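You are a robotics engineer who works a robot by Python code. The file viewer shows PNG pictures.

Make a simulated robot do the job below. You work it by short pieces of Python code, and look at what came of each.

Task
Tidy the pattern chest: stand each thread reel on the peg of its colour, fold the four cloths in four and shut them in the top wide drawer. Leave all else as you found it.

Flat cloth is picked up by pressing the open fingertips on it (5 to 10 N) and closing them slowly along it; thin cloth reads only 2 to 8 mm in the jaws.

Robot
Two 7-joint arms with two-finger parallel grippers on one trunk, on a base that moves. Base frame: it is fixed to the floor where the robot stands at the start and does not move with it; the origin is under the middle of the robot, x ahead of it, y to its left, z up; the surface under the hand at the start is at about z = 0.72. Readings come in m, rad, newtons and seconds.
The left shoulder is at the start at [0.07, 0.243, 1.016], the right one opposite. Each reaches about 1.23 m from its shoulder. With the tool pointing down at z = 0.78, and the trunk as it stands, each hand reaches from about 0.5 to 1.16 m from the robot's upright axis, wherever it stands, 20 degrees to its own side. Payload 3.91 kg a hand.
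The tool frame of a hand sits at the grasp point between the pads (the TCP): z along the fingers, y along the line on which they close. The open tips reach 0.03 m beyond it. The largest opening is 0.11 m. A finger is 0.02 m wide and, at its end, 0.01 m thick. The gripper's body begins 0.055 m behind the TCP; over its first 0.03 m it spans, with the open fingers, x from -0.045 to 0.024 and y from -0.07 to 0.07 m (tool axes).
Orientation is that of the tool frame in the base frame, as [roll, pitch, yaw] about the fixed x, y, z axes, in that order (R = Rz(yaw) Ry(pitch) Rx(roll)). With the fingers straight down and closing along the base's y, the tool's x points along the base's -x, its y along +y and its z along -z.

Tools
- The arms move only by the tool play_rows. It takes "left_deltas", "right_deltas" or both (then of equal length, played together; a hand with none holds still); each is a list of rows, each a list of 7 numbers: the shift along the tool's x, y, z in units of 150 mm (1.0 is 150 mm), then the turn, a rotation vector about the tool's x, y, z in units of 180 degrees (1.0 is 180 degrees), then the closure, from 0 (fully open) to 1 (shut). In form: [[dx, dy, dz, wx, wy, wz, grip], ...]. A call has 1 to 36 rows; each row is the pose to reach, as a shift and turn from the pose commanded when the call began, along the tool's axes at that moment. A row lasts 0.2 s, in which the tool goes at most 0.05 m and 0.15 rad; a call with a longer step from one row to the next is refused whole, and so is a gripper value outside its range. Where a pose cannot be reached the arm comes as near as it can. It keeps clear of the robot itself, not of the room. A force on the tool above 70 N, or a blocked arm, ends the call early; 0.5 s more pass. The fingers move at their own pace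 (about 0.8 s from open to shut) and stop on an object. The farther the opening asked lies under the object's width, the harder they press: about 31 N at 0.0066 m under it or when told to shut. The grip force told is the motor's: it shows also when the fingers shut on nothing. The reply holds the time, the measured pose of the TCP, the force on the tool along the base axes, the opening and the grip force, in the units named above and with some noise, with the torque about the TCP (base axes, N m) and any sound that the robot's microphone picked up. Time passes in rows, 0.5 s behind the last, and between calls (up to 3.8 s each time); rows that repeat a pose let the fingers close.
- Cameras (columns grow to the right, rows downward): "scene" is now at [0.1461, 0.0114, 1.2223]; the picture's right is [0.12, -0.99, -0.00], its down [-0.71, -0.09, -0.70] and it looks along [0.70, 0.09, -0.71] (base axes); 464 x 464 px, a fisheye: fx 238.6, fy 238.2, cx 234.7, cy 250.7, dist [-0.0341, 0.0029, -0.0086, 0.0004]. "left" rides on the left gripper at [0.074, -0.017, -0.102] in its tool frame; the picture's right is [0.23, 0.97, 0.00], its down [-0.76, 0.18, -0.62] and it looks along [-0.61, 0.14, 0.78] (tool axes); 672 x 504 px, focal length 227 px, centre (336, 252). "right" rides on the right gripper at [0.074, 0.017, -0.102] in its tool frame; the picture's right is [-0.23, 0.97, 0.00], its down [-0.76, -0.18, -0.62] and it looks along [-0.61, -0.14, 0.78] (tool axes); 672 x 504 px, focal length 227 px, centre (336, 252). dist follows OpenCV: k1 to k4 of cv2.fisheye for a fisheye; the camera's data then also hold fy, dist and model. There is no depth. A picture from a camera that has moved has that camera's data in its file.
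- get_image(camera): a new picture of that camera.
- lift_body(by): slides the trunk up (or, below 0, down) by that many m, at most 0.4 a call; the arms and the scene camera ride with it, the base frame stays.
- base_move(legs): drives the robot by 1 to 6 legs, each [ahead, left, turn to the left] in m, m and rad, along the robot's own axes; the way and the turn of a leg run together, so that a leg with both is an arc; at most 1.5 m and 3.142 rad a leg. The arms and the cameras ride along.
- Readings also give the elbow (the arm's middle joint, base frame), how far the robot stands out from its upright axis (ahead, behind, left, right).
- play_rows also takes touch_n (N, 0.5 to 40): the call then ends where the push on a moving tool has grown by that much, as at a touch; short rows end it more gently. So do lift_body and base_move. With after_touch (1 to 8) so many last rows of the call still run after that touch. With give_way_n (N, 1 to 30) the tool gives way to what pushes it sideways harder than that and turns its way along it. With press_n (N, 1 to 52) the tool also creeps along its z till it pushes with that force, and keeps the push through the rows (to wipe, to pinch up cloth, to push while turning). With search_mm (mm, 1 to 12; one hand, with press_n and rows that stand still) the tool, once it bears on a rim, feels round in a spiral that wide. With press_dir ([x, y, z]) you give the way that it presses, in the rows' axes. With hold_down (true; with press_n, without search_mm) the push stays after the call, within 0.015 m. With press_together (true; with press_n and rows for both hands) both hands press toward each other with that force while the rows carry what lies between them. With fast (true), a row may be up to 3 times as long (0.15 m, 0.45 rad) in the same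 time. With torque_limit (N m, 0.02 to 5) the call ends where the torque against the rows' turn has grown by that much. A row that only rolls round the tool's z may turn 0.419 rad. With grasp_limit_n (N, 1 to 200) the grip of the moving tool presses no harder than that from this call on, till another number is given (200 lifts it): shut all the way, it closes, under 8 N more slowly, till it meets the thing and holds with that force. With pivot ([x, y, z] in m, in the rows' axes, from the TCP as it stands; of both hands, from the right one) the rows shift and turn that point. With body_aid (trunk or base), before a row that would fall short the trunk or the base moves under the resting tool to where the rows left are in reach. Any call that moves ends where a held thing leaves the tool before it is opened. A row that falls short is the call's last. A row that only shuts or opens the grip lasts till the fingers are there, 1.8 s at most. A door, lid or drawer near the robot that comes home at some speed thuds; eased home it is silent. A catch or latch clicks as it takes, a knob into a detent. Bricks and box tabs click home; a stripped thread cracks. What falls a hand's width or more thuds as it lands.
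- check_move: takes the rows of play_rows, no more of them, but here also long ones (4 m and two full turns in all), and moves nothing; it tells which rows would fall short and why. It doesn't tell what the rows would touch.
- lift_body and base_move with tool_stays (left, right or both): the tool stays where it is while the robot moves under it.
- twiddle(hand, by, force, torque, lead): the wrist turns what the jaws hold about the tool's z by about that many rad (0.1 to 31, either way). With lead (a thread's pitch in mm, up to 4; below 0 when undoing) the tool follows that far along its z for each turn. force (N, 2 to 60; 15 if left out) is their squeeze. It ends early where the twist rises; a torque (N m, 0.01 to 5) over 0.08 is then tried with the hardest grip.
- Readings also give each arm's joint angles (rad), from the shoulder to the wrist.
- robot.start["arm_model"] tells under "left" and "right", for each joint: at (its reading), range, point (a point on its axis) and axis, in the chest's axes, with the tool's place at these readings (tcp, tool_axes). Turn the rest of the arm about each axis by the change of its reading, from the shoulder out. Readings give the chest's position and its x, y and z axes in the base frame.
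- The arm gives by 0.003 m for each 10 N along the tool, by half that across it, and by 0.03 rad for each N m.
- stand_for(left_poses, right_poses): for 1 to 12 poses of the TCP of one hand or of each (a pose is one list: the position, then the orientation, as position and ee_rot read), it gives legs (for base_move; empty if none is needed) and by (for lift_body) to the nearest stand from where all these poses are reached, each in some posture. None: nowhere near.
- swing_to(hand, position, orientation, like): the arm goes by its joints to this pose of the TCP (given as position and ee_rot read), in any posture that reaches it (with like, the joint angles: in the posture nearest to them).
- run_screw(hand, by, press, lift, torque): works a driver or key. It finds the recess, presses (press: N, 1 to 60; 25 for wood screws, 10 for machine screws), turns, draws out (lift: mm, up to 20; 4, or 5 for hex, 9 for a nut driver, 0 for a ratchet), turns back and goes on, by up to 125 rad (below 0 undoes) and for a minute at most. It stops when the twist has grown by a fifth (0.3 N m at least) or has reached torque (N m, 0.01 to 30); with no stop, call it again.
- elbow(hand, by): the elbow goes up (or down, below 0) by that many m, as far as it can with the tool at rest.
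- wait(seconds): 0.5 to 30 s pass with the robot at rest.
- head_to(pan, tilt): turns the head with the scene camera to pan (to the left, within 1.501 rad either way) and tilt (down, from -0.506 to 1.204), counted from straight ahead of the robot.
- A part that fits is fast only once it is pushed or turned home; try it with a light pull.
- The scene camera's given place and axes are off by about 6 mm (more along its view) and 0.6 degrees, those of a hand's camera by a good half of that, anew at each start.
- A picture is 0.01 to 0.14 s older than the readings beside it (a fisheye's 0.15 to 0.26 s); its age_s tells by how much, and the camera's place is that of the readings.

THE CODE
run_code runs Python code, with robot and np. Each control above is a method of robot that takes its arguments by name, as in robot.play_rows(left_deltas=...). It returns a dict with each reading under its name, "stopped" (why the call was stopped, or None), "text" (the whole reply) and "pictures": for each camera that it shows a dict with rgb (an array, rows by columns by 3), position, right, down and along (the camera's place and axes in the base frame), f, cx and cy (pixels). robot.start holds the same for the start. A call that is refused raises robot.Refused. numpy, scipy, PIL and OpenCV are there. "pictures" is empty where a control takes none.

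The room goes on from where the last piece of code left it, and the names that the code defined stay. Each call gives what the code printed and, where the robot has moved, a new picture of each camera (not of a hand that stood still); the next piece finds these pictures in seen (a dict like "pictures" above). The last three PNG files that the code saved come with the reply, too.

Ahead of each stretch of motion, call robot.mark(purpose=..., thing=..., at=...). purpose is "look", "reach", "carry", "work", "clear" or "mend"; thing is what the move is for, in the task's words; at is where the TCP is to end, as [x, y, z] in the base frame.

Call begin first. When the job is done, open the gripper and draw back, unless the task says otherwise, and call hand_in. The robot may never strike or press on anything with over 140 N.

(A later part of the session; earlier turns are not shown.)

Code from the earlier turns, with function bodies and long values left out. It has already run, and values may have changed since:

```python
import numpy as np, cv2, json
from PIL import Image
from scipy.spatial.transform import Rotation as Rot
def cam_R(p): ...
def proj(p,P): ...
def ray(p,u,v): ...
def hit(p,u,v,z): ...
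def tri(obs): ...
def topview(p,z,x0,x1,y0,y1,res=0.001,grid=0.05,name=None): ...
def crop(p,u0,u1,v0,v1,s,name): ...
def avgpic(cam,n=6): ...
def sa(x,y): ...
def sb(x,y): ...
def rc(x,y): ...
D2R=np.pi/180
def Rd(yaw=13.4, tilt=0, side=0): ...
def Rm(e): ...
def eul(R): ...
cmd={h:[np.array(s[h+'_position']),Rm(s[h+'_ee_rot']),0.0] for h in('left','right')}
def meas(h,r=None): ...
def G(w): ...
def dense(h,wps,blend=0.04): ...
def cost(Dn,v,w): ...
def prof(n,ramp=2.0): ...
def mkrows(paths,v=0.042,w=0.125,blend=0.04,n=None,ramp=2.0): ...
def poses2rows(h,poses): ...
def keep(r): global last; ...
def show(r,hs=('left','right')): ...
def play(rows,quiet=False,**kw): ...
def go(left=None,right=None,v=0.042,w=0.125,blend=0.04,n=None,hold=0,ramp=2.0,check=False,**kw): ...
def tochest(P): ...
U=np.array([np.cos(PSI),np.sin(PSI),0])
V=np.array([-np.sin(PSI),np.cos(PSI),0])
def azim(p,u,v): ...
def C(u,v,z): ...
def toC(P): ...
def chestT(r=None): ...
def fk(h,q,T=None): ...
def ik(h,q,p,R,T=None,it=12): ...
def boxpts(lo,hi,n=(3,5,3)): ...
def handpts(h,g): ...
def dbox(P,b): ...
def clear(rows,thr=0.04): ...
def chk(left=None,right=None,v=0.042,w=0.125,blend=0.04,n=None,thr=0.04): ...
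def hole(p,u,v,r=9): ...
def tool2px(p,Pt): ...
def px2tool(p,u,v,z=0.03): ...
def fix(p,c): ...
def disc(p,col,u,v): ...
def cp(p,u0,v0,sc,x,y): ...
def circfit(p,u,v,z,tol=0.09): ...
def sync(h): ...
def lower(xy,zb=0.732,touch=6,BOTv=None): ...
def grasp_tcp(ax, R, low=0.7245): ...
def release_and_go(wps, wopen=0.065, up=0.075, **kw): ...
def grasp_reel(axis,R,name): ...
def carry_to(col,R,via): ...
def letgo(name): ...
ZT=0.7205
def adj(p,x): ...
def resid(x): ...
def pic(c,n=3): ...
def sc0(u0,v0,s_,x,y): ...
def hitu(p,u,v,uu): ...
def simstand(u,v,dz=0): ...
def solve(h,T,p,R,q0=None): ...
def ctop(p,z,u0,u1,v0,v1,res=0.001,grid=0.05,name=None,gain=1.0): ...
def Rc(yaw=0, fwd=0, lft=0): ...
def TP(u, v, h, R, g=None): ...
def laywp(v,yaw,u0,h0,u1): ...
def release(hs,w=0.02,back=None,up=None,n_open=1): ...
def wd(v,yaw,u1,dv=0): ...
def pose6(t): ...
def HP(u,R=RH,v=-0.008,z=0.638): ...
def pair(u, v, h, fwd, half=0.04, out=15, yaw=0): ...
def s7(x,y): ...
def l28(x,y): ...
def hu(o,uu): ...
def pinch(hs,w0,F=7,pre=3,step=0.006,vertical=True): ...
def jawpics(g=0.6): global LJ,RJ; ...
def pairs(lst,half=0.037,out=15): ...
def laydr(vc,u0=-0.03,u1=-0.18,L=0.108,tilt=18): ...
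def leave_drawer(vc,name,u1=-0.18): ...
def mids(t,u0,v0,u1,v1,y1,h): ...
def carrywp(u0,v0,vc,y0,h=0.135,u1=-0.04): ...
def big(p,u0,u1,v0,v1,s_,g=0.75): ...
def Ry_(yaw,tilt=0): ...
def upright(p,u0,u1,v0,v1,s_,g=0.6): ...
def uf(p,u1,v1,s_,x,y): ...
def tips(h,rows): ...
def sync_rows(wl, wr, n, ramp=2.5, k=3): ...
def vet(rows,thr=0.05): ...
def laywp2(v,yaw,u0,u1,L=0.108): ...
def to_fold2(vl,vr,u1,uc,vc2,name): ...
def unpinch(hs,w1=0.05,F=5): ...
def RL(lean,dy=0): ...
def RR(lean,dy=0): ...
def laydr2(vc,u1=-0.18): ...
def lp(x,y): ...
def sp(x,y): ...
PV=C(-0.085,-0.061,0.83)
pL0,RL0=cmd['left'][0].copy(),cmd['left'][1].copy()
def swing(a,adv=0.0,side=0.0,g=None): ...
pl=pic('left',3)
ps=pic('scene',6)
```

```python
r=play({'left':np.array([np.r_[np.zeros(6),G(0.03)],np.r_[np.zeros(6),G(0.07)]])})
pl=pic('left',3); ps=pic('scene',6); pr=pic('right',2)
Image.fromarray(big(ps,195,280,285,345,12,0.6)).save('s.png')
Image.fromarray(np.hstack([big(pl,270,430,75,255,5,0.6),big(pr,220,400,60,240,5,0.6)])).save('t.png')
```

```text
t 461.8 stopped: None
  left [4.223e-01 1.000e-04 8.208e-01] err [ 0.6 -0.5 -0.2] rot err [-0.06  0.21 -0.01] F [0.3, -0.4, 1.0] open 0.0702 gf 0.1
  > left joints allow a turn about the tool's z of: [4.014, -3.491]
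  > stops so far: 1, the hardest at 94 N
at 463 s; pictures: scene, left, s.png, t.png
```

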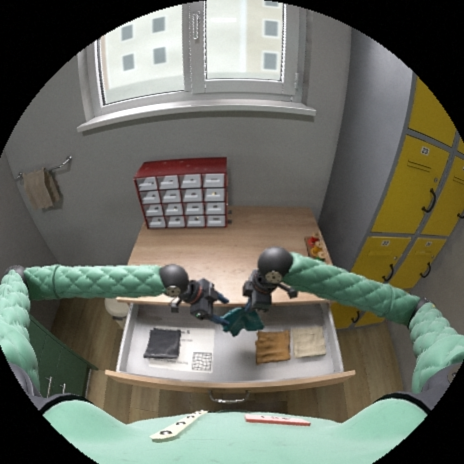

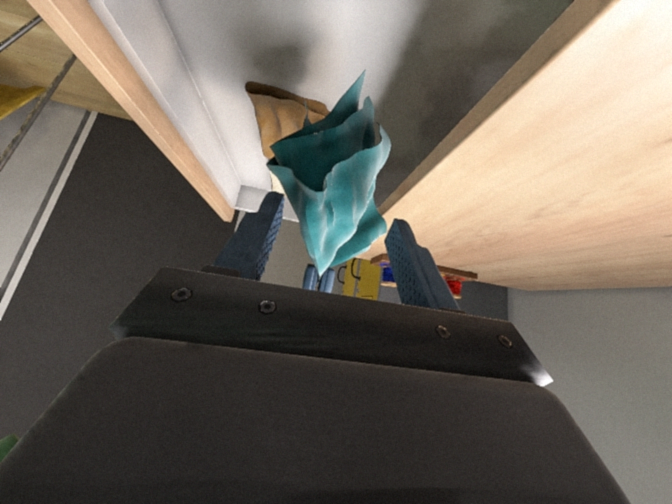

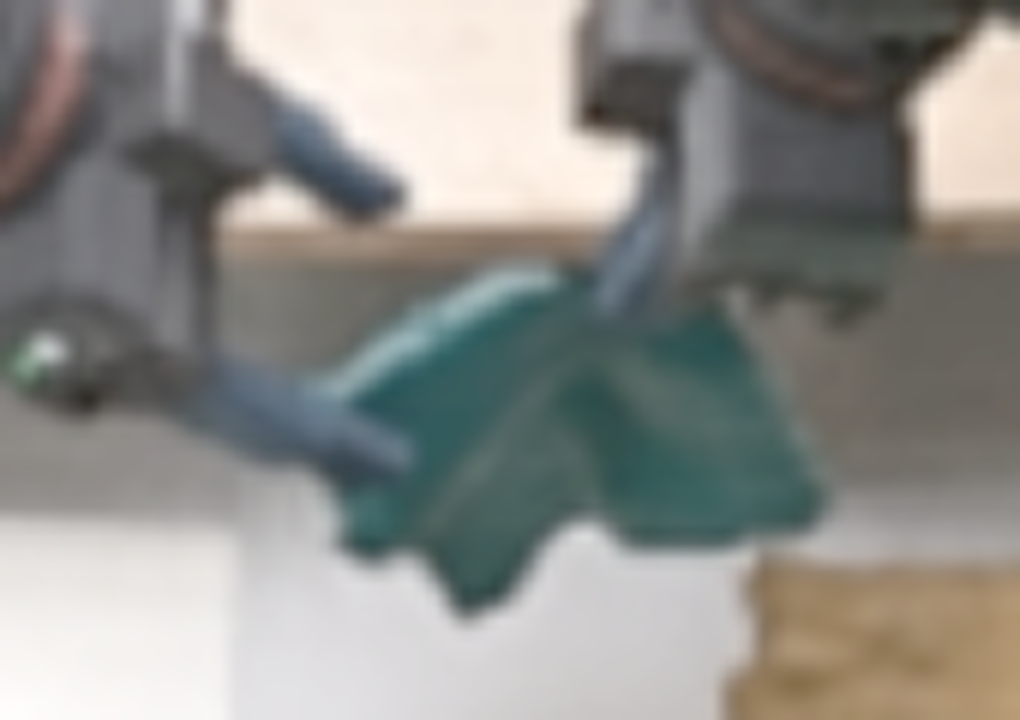

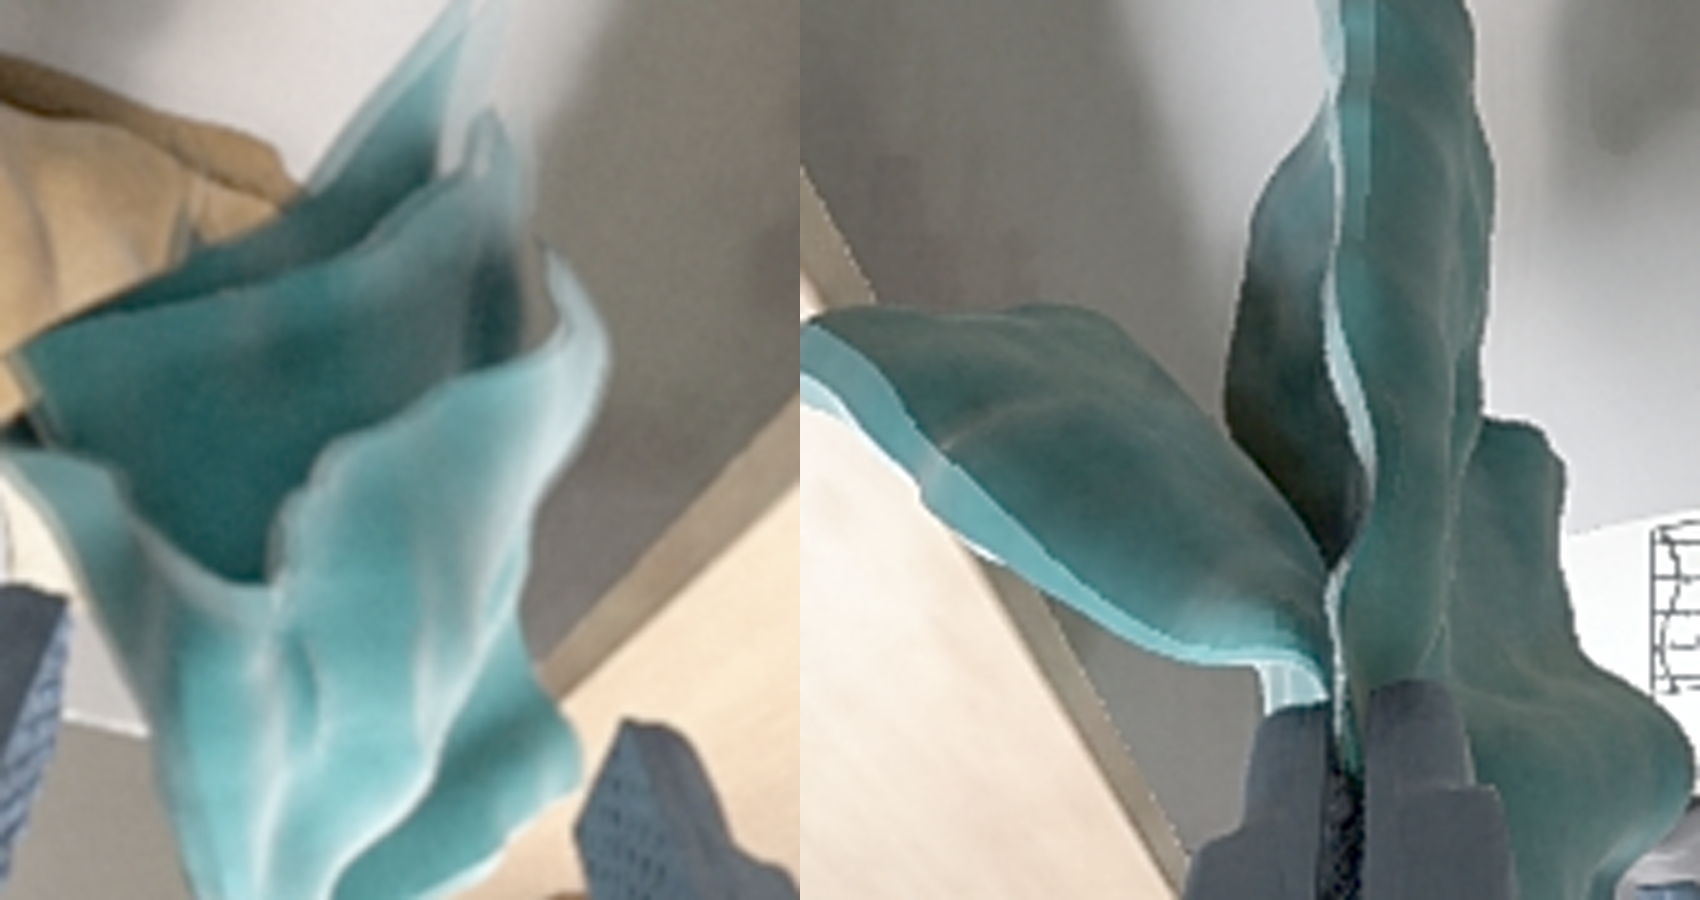

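```python
for h in('left','right'): sync(h)
def RRh(fwd,lean=15): return Rc(90,fwd,lean)
print(Rot.from_matrix(RRh(0).T@cmd['right'][1]).magnitude())
WR=[TP(-0.085,-0.071,0.125,RRh(0)),TP(-0.06,-0.06,0.205,RRh(-3)),TP(0.09,0.04,0.215,RRh(-7)),TP(0.19,0.13,0.195,RRh(-10))]
WL=[TP(-0.087,0.05,0.115,Rc(-90,0,-32)),TP(-0.09,0.10,0.14,Rc(-90,0,-26),G(0.06)),TP(-0.095,0.13,0.15,Rc(-90,0,-20),G(0.06)),TP(-0.10,0.14,0.15,Rc(-90,0,-15),G(0.06))]
rows=sync_rows(WL,WR,16); vet(rows,0.06)
```

```text
0.009779539593175452
every row is in reach
   left end q [ 1.24  1.05 -1.65  2.36  1.26 -1.18 -0.24] elbow [0.115 0.601 1.163]
   right end q [ 1.07  0.18 -1.1   1.41  1.29 -1.67 -0.46] elbow [ 0.537 -0.328  1.021]
  close: {}
  tip spacing [0.074 0.092 0.119 0.144 0.168 0.177 0.179 0.181 0.189 0.202 0.219 0.236
 0.255 0.276 0.289 0.294]
at 463 s; pictures: scene
```

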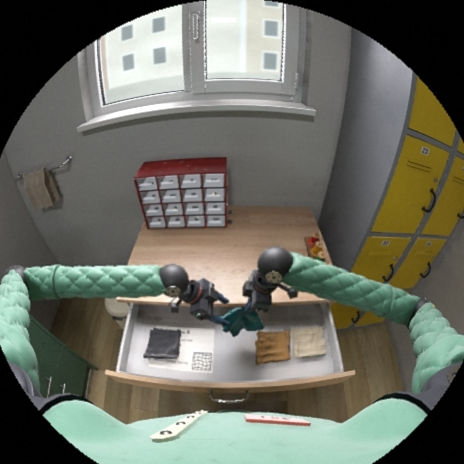

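```python
robot.mark(purpose="mend",thing="teal cloth",at=TP(0.19,-0.14,0.01,RRh(-4))[0].round(4).tolist())
r=play(rows)
ps=pic('scene',4); pr=pic('right',1)
Image.fromarray(big(ps,160,280,195,285,8,0.6)).save('s.png')
```

```text
t 466.8 stopped: None
  left [0.375  0.1267 0.8997] err [-1.5  0.1  0.2] rot err [0.08 0.11 0.05] F [0.1, -0.3, 0.6] open 0.0613 gf 0.0
  right [0.6675 0.1715 0.9441] err [-1.9  1.4  0.1] rot err [ 0.1  -0.43  0.02] F [-0.3, -0.1, -0.3] open 0.0032 gf 31.1
  > left joints allow a turn about the tool's z of: [2.793, -3.316]
  > right joints allow a turn about the tool's z of: [3.665, -2.443]
  > stops so far: 1, the hardest at 94 N
at 468 s; pictures: scene, right, left, s.png
```

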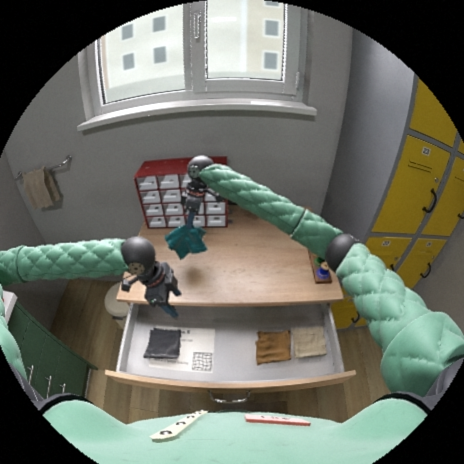

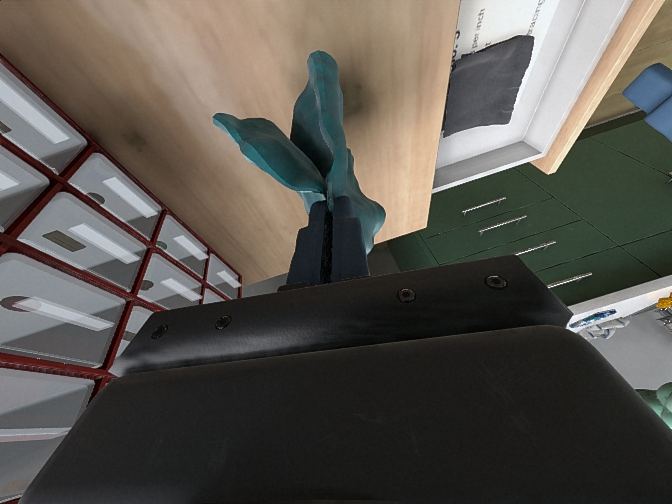

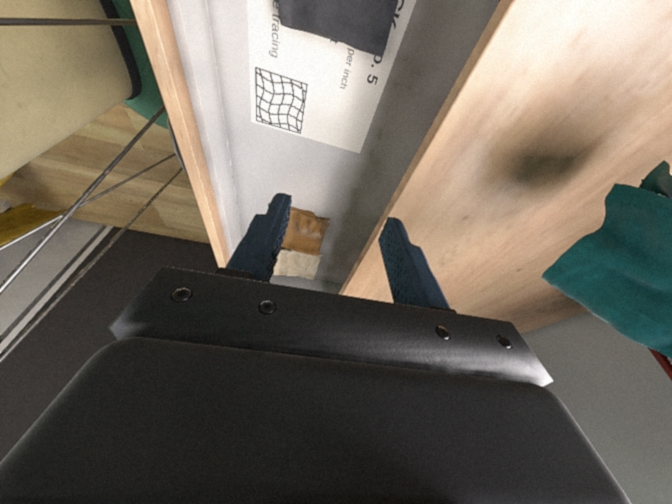

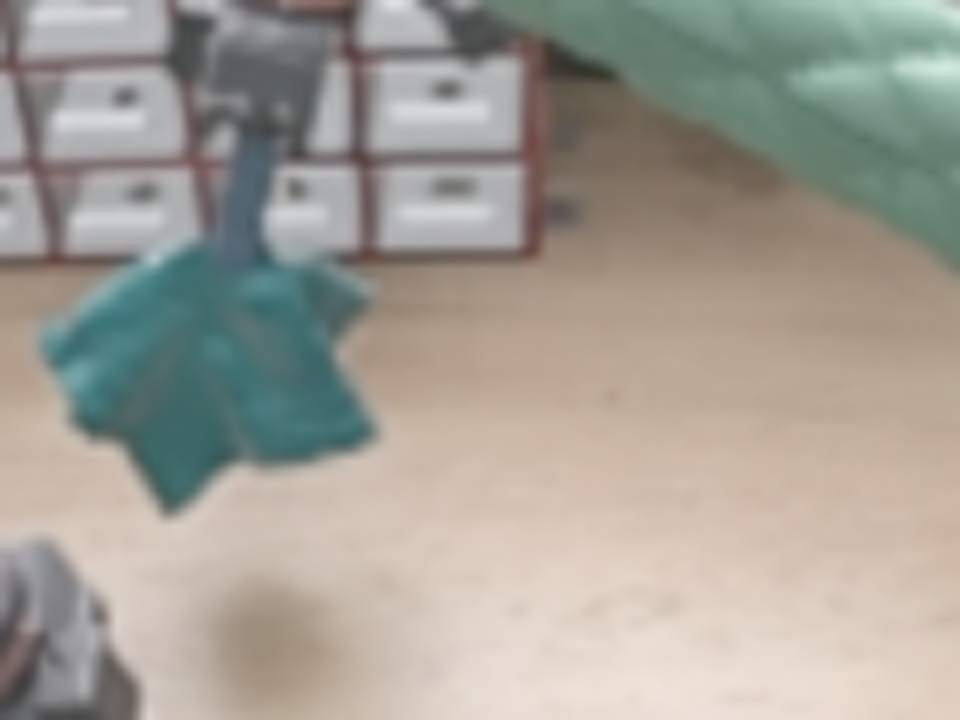

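```python
WR=[TP(0.18,0.11,0.16,RRh(-16,22)),TP(0.168,0.06,0.115,RRh(-20,28)),TP(0.178,0.02,0.07,RRh(-16,30)),TP(0.195,-0.02,0.027,RRh(-6,30)),TP(0.195,-0.05,0.013,RRh(0,28))]
chk(right=WR,v=0.022,blend=0.02,thr=0.04)
r=go(right=WR,v=0.022,blend=0.02)
ps=pic('scene',5); ctop(ps,ZT+0.005,0.0,0.40,-0.15,0.25,res=0.0006,gain=1.5,name='t.png')
```

```text
15 rows: every row is in reach
   right end q [ 0.76  0.49 -0.99  1.53  1.22 -1.29 -0.81] elbow [ 0.452 -0.512  0.919]
  close: {('right', 'fing', 'chest'): (0.008, 14)}
t 471.0 stopped: None
  right [ 0.7114 -0.0092  0.7612] err [-1.1  1.9  1.2] rot err [0.13 0.01 0.21] F [-0.9, 0.7, 3.3] open 0.003 gf 30.6
  > right joints allow a turn about the tool's z of: [4.363, -2.269]
  > stops so far: 1, the hardest at 94 N
at 471 s; pictures: scene, right, t.png
```

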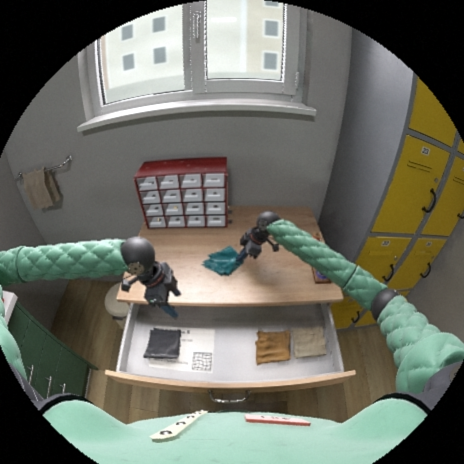

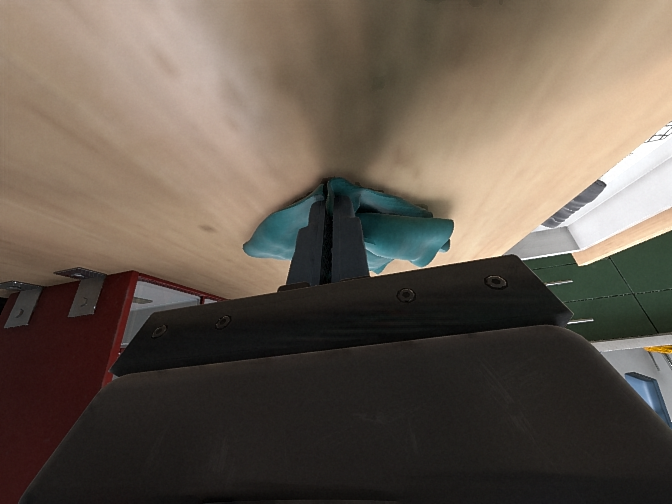

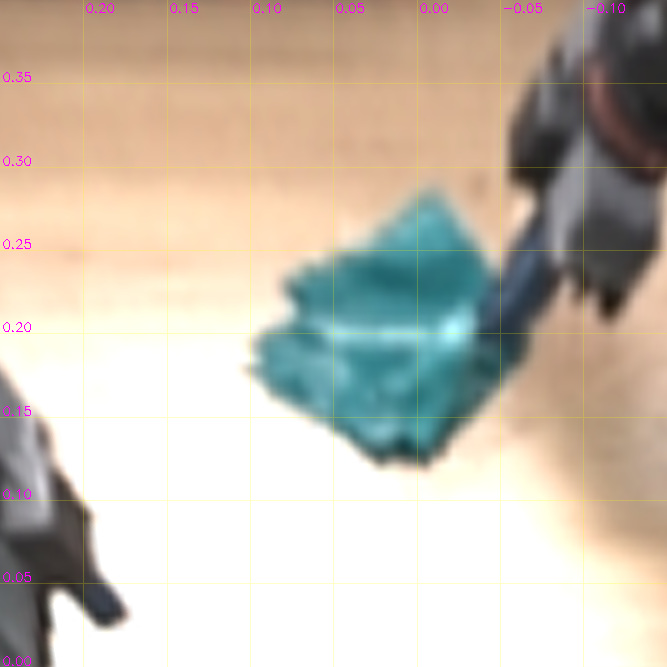

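```python
sync('left')
WL=[TP(0.05,0.12,0.135,Rc(-90,0,-10)),TP(0.165,0.075,0.105,Rc(-90,0,-5),G(0.05))]
chk(left=WL,thr=0.05)
robot.mark(purpose="mend",thing="teal cloth",at=WL[-1][0].round(4).tolist())
r=go(left=WL)
pl=pic('left',4); ps=pic('scene',4)
ctop(pl,ZT+0.005,0.08,0.32,-0.10,0.14,res=0.0003,grid=0.02,gain=1.5,name='t.png')
Image.fromarray(big(pl,250,470,120,290,5,0.6)).save('s.png')
```

```text
9 rows: every row is in reach
   left end q [ 1.32  0.64 -1.64  1.71  1.38 -1.31 -0.48] elbow [0.303 0.486 1.145]
  close: {}
t 473.3 stopped: None
  left [0.6518 0.1185 0.8569] err [ 1.3 -1.2  1.5] rot err [0.3  0.05 0.19] F [-0.4, -0.2, 0.2] open 0.0502 gf 0.1
  > left joints allow a turn about the tool's z of: [2.443, -3.491]
  > stops so far: 1, the hardest at 94 N
at 475 s; pictures: scene, left, t.png, s.png
```

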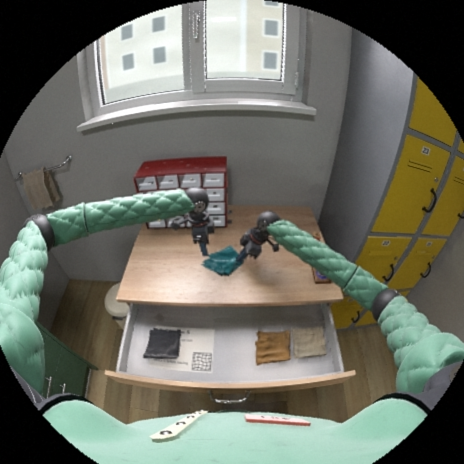

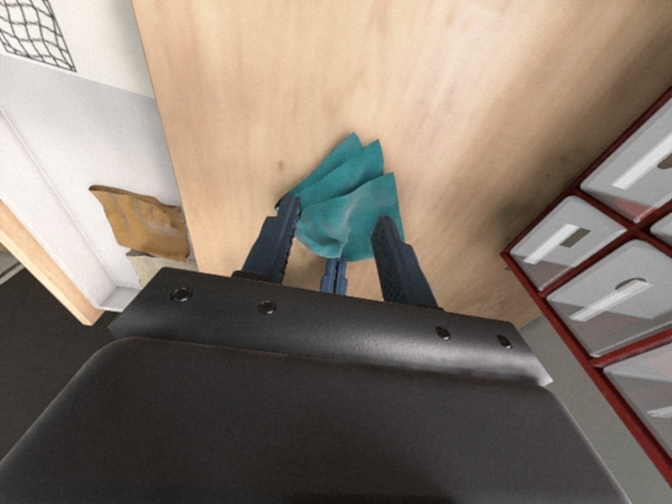

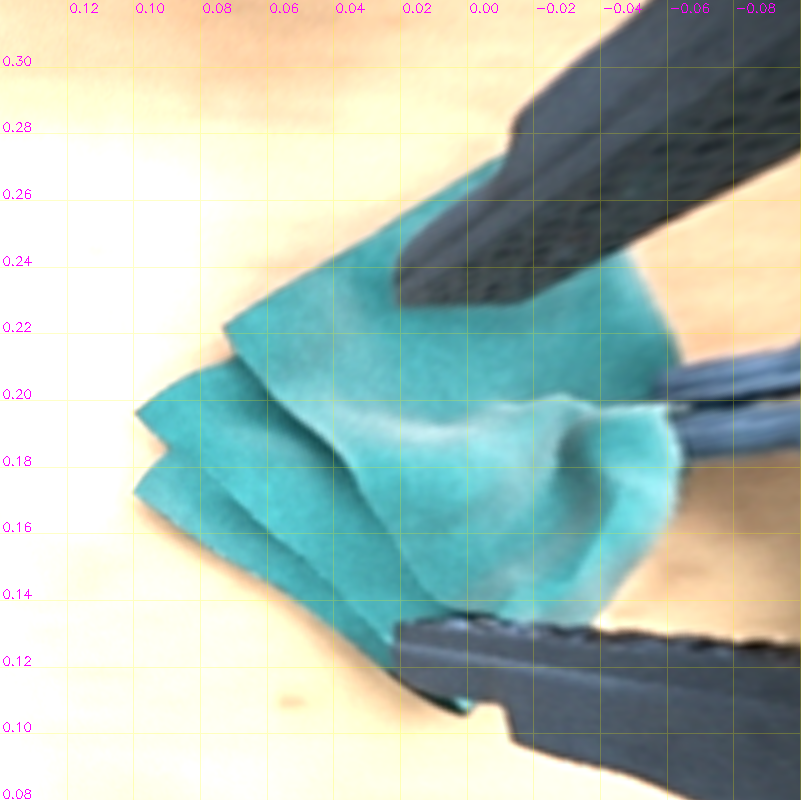

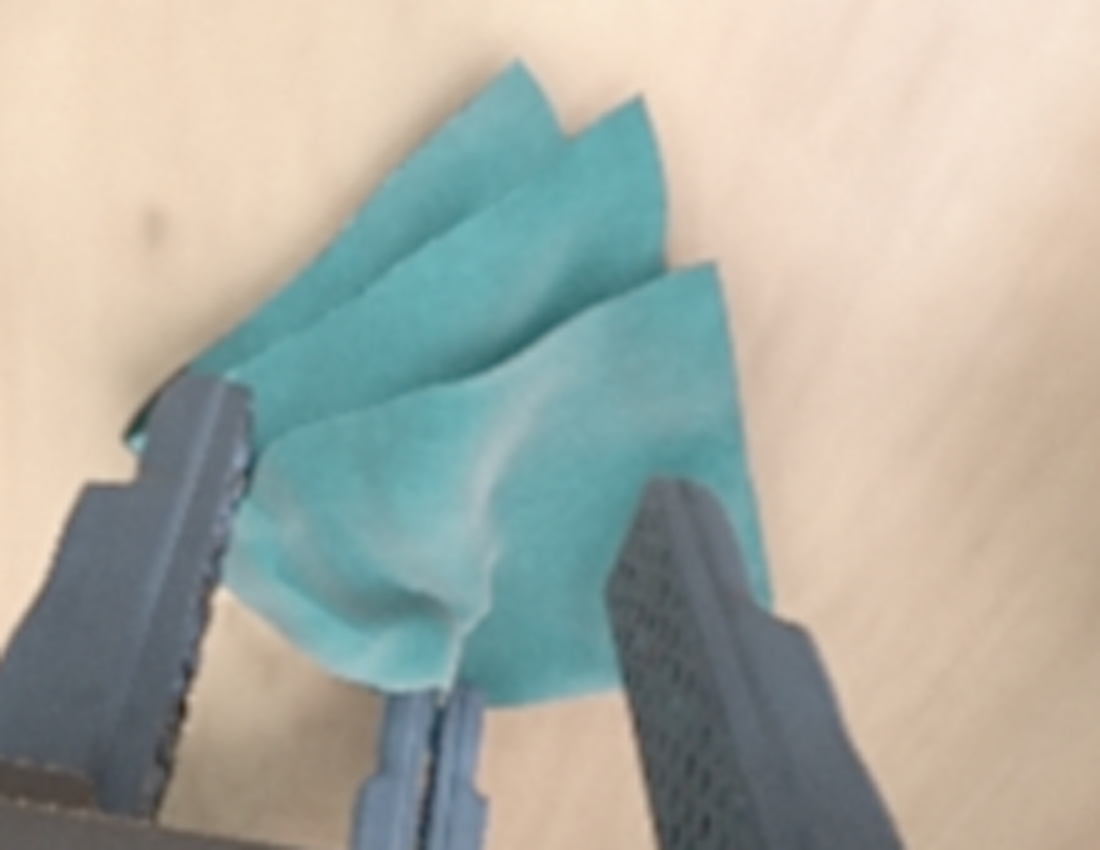

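```python
sync('left'); RT=Ry_(-99,25)
WL=[TP(0.19,0.078,0.045,RT,G(0.023)),TP(0.1925,0.069,0.014,RT,G(0.023))]
chk(left=WL,v=0.025,blend=0.03,thr=0.05)
robot.mark(purpose="mend",thing="teal cloth",at=WL[-1][0].round(4).tolist())
r=go(left=WL,v=0.025,blend=0.03)
pl=pic('left',3)
ctop(pl,ZT+0.003,0.14,0.26,0.0,0.12,res=0.00015,grid=0.01,gain=1.5,name='t.png')
Image.fromarray(big(pl,270,430,130,260,6,0.6)).save('s.png')
```

```text
7 rows: every row is in reach
   left end q [ 1.13  0.65 -1.54  1.52  1.59 -1.04 -0.96] elbow [0.274 0.483 1.069]
  close: {('left', 'fing', 'chest'): (0.009, 6)}
t 480.9 stopped: None
  left [0.6782 0.1313 0.7613] err [-0.1  0.9 -0.4] rot err [-0.18 -0.36 -0.22] F [0.1, -0.5, 0.8] open 0.0234 gf 0.2
  > left joints allow a turn about the tool's z of: [1.92, -4.014]
  > stops so far: 1, the hardest at 94 N
at 481 s; pictures: scene, left, t.png, s.png
```

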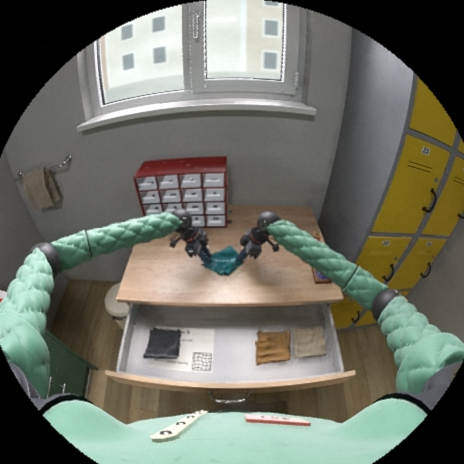

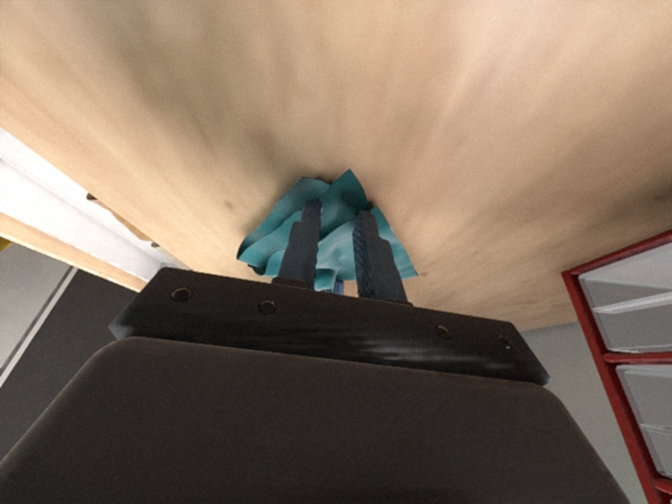

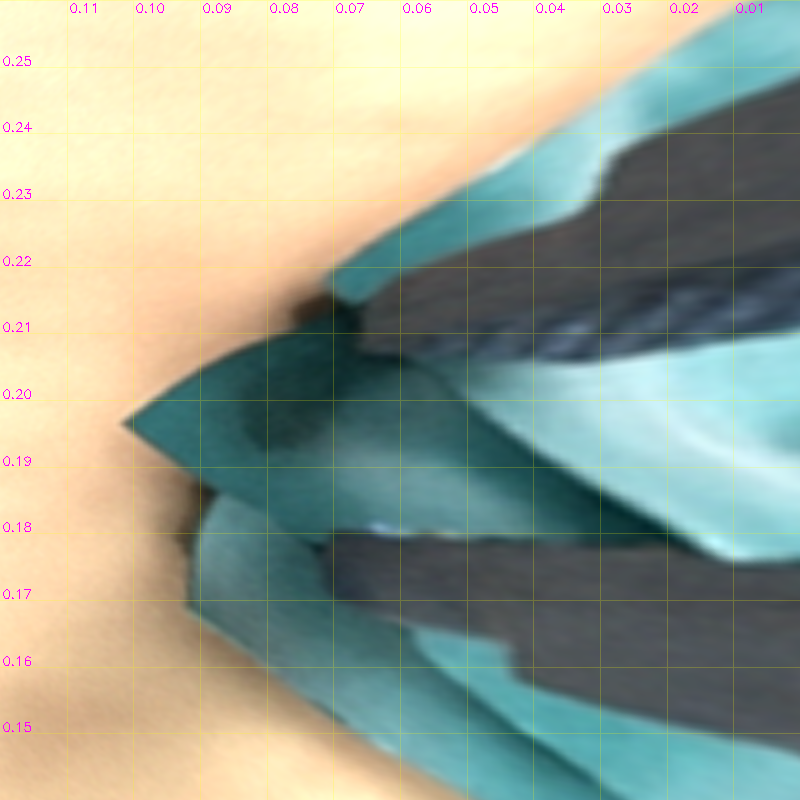

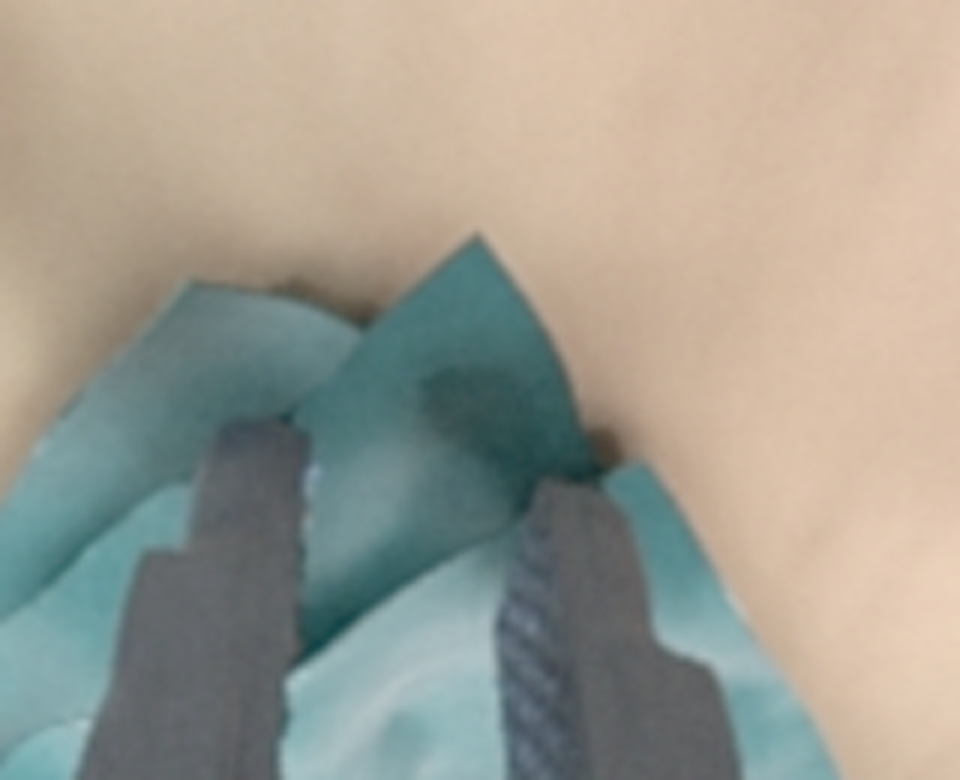

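```python
sync('left'); g0=cmd['left'][2]
seq=[(g0,0)]*3+[(G(0.018),0.0015),(G(0.013),0.004),(G(0.008),0.007),(1.0,0.0095),(1.0,0.0095),(1.0,0.0095)]
rows={'left':np.array([[0,-s/0.15,0,0,0,0,g] for g,s in seq])}
d=cmd['left'][1].T@np.array([0,0,-1.])
r=play(rows,press_n=7,press_dir=d.round(4).tolist())
pl=pic('left',3); Image.fromarray(big(pl,270,430,130,260,6,0.6)).save('s.png')
```

```text
t 483.6 stopped: None
  left [0.669  0.1297 0.753 ] err [0. 0. 0.] rot err [-0.1  -0.21 -0.02] F [1.5, 0.0, 6.2] open 0.0 gf 24.0
  > left joints allow a turn about the tool's z of: [1.92, -3.84]
  > stops so far: 1, the hardest at 94 N
at 484 s; pictures: scene, left, s.png
```

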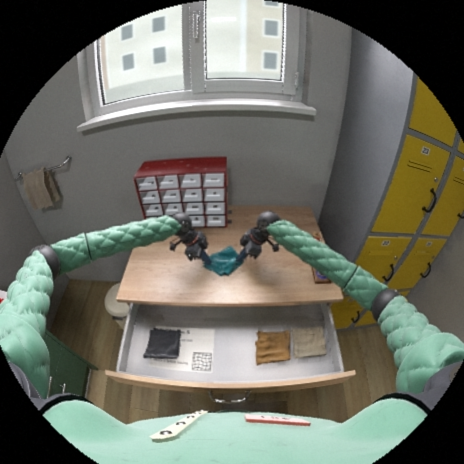

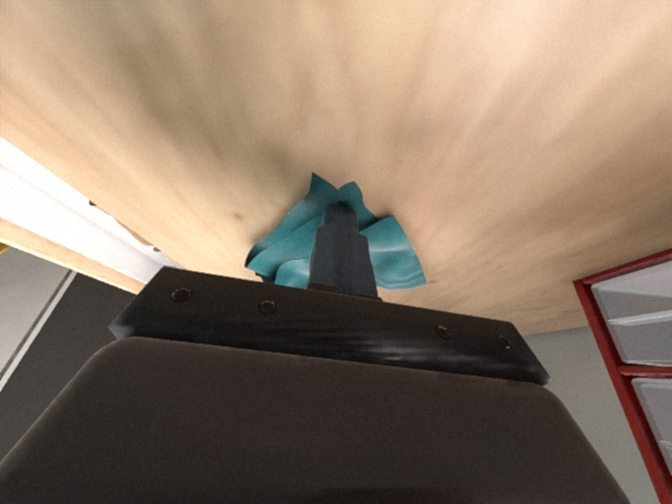

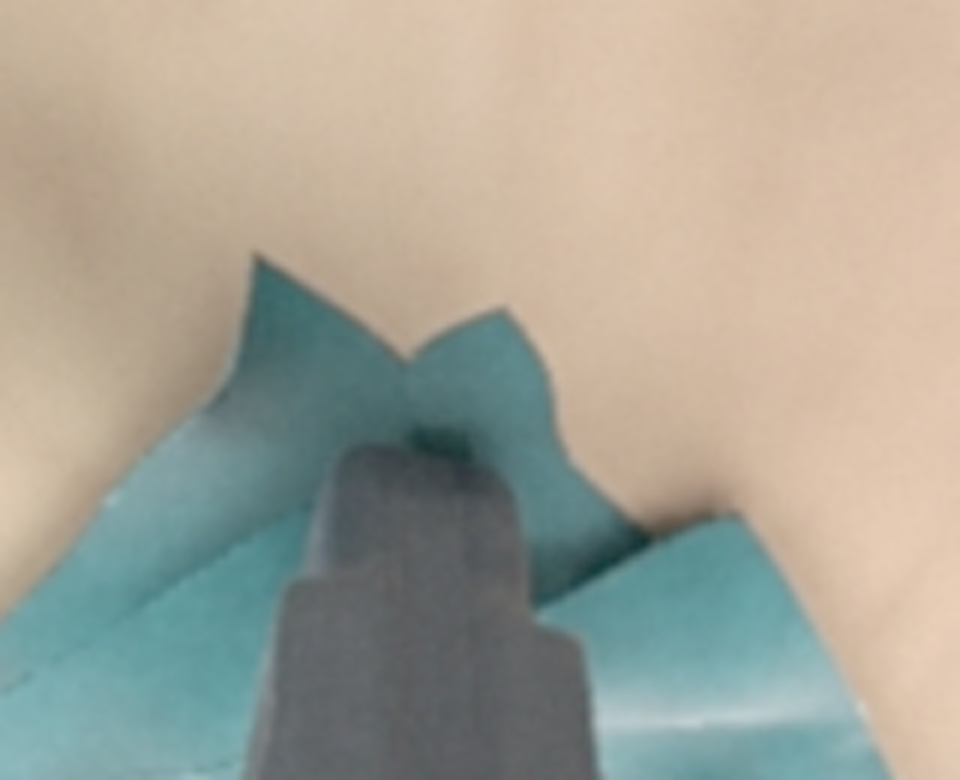

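```python
sync('left'); RT=Ry_(-92,25)
WL=[TP(0.184,0.070,0.016,RT,G(0.004)),TP(0.185,0.072,0.015,RT,G(0.025))]
r=go(left=WL,n=4,blend=0.002)
pl=pic('left',3)
ctop(pl,ZT+0.003,0.14,0.26,0.0,0.12,res=0.00015,grid=0.01,gain=1.5,name='t.png')
```

```text
t 484.7 stopped: None
  left [0.6685 0.132  0.7599] err [-0.3  0.7 -2.8] rot err [-0.04  0.29 -0.12] F [-0.2, -0.2, 0.7] open 0.025 gf 0.0
  > left joints allow a turn about the tool's z of: [2.094, -3.84]
  > stops so far: 1, the hardest at 94 N
at 485 s; pictures: scene, left, t.png
```

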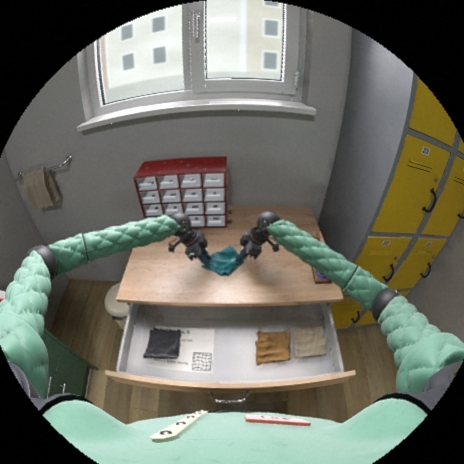

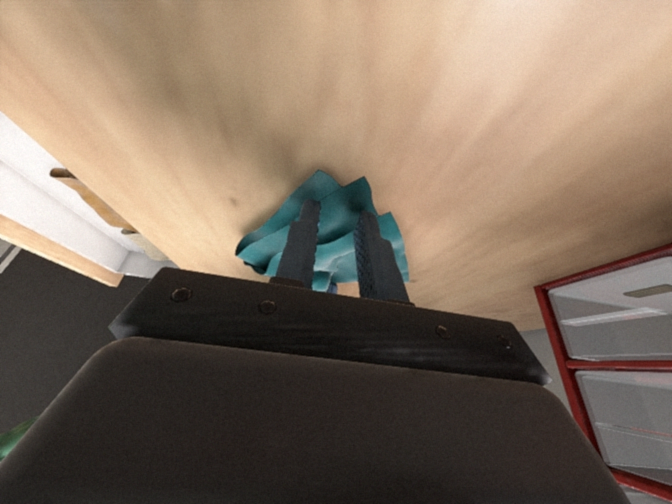

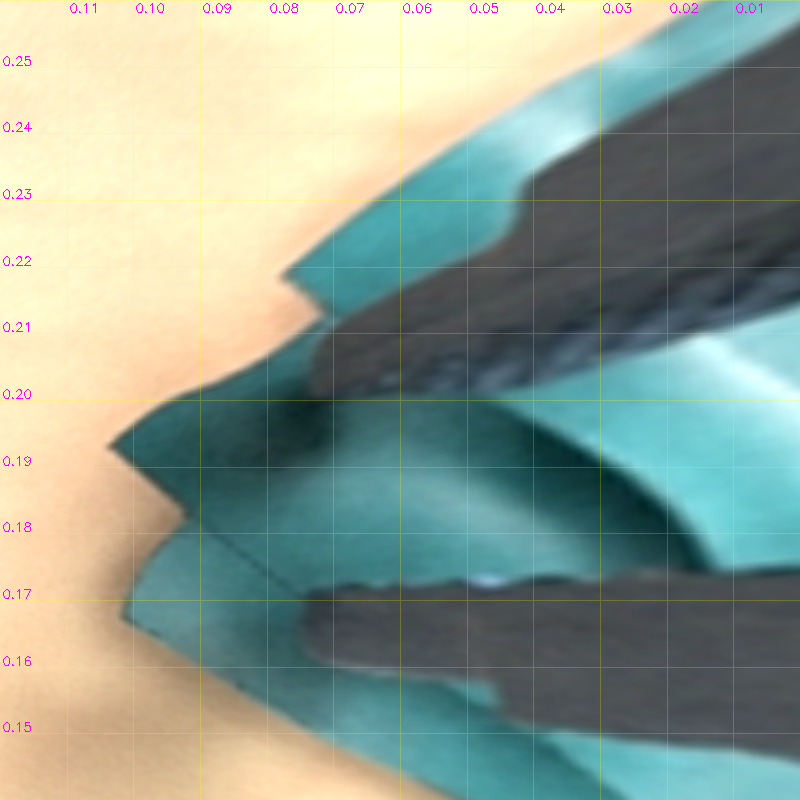

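```python
sync('left'); g0=cmd['left'][2]
seq=[g0]*4+[G(w) for w in(0.033,0.043,0.053,0.063,0.073,0.08,0.08)]
rows={'left':np.array([[0,-0.0015/0.15,0,0,0,0,g] for g in seq])}
d=cmd['left'][1].T@np.array([0,0,-1.])
r=play(rows,press_n=5,press_dir=d.round(4).tolist())
pl=pic('left',3)
ctop(pl,ZT+0.003,0.10,0.30,-0.04,0.14,res=0.00022,grid=0.02,gain=1.5,name='t.png')
```

```text
t 488.3 stopped: None
  left [0.6677 0.1315 0.7525] err [0. 0. 0.] rot err [ 0.21 -0.17  0.27] F [-0.5, -0.2, 4.5] open 0.0795 gf 0.1
  > left joints allow a turn about the tool's z of: [2.094, -3.84]
  > stops so far: 1, the hardest at 94 N
at 488 s; pictures: scene, left, t.png
```

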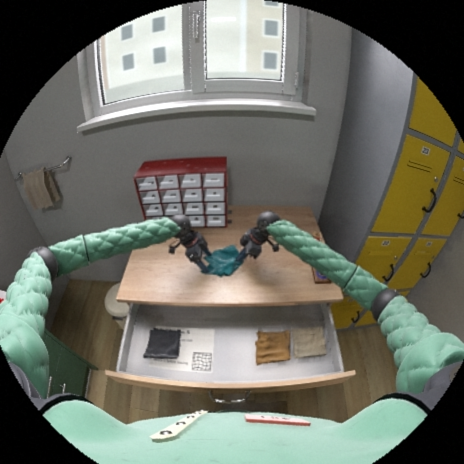

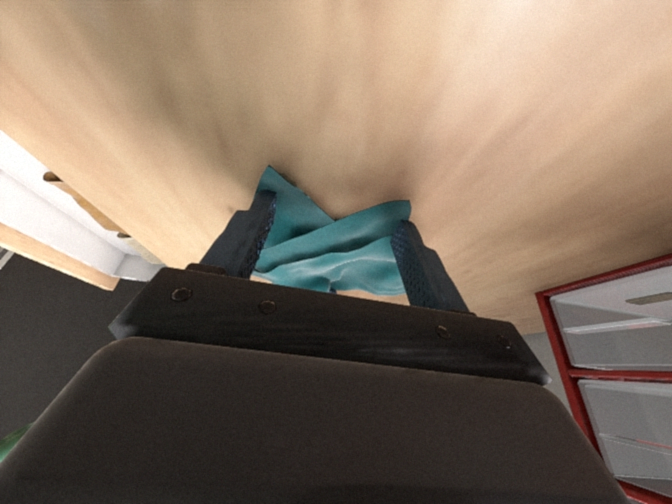

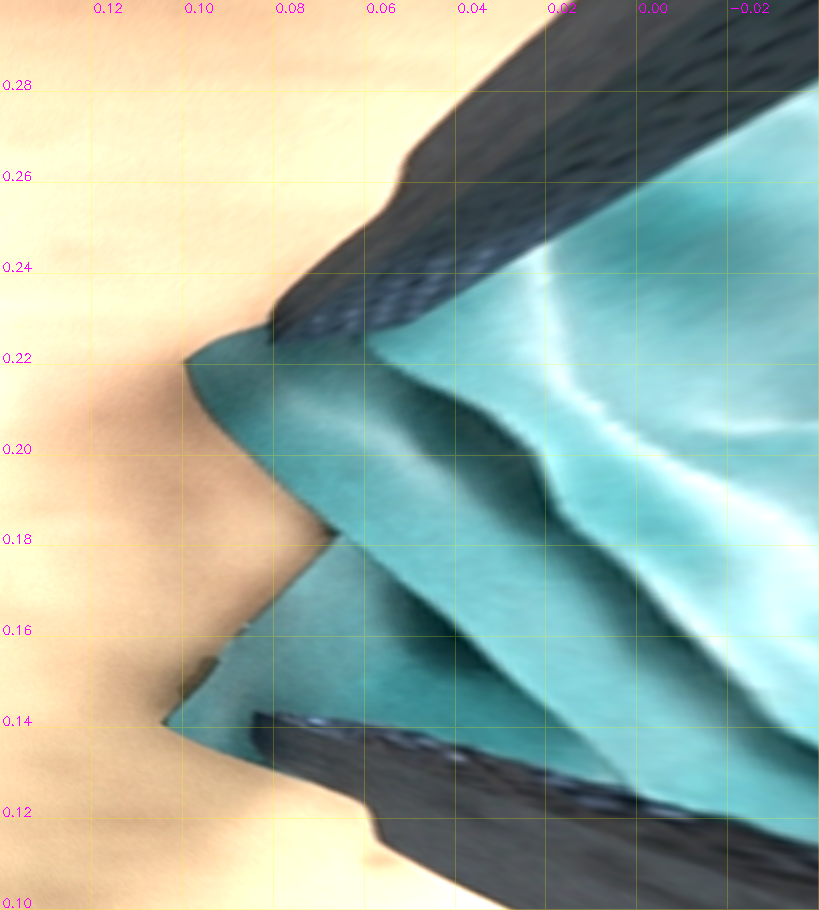

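```python
sync('left'); RT=Ry_(-43,18)
WL=[TP(0.186,0.076,0.03,Ry_(-86,24),G(0.075)),TP(0.208,0.075,0.034,Ry_(-50,19),G(0.03)),TP(0.213,0.0715,0.012,RT,G(0.026))]
chk(left=WL,v=0.025,blend=0.012,thr=0.04)
r=go(left=WL,v=0.025,blend=0.012)
pl=pic('left',3)
ctop(pl,ZT+0.002,0.15,0.27,0.0,0.12,res=0.00015,grid=0.01,gain=1.5,name='t.png')
```

```text
9 rows: every row is in reach
   left end q [ 1.12  0.64 -1.55  1.63  1.09 -1.05  0.31] elbow [0.275 0.479 1.064]
  close: {('left', 'fing', 'chest'): (0.006, 0)}
t 490.6 stopped: None
  left [0.6895 0.1292 0.7594] err [-1.1 -0.3 -1.6] rot err [ 0.14  0.06 -0.2 ] F [0.2, 0.2, 0.6] open 0.0275 gf 0.1
  > left joints allow a turn about the tool's z of: [3.491, -3.665]
  > stops so far: 1, the hardest at 94 N
at 491 s; pictures: scene, left, t.png
```

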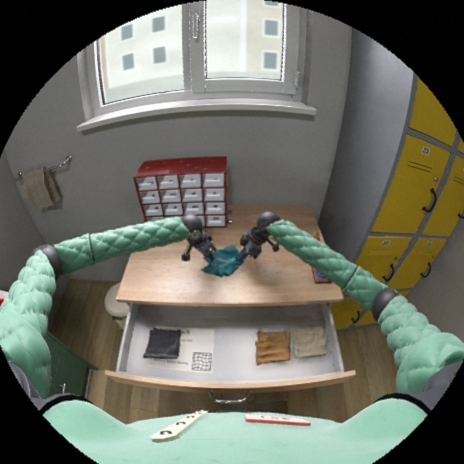

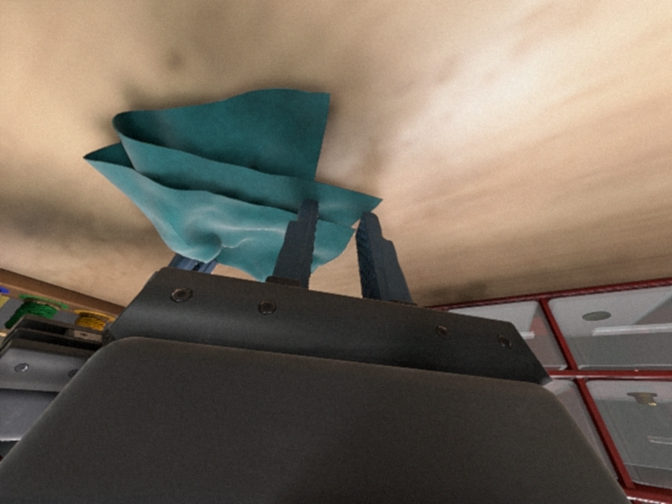

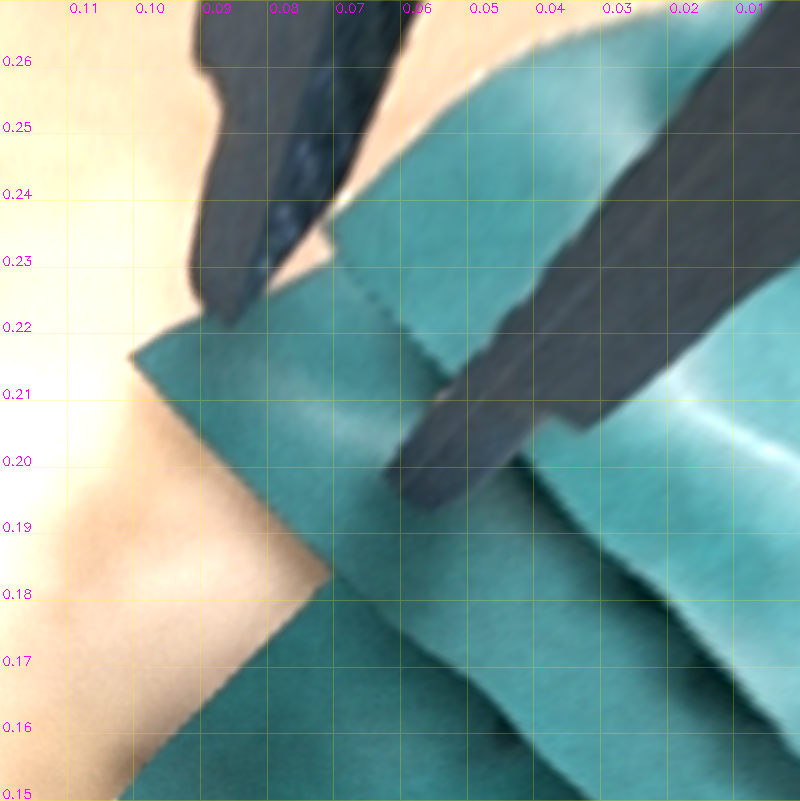

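```python
sync('left')
r=go(left=[TP(0.2128,0.0722,0.009,RT,G(0.0235))],n=2)
r=pinch(['left'],0.0235,F=7,step=0.005)
pl=pic('left',3); Image.fromarray(big(pl,260,420,130,260,6,0.6)).save('s.png')
```

```text
t 491.5 stopped: None
  left [0.691  0.1307 0.7577] err [ 0.8  0.6 -0.3] rot err [ 0.04  0.12 -0.12] F [0.4, 0.0, 0.6] open 0.0245 gf 0.0
  > left joints allow a turn about the tool's z of: [3.491, -3.665]
  > stops so far: 1, the hardest at 94 N
t 494.2 stopped: None
  left [0.691  0.1301 0.7527] err [0. 0. 0.] rot err [-0.37 -0.04  0.19] F [2.0, -0.2, 8.7] open 0.0 gf 24.6
  > left joints allow a turn about the tool's z of: [3.491, -3.665]
  > stops so far: 1, the hardest at 94 N
at 494 s; pictures: scene, left, s.png
```

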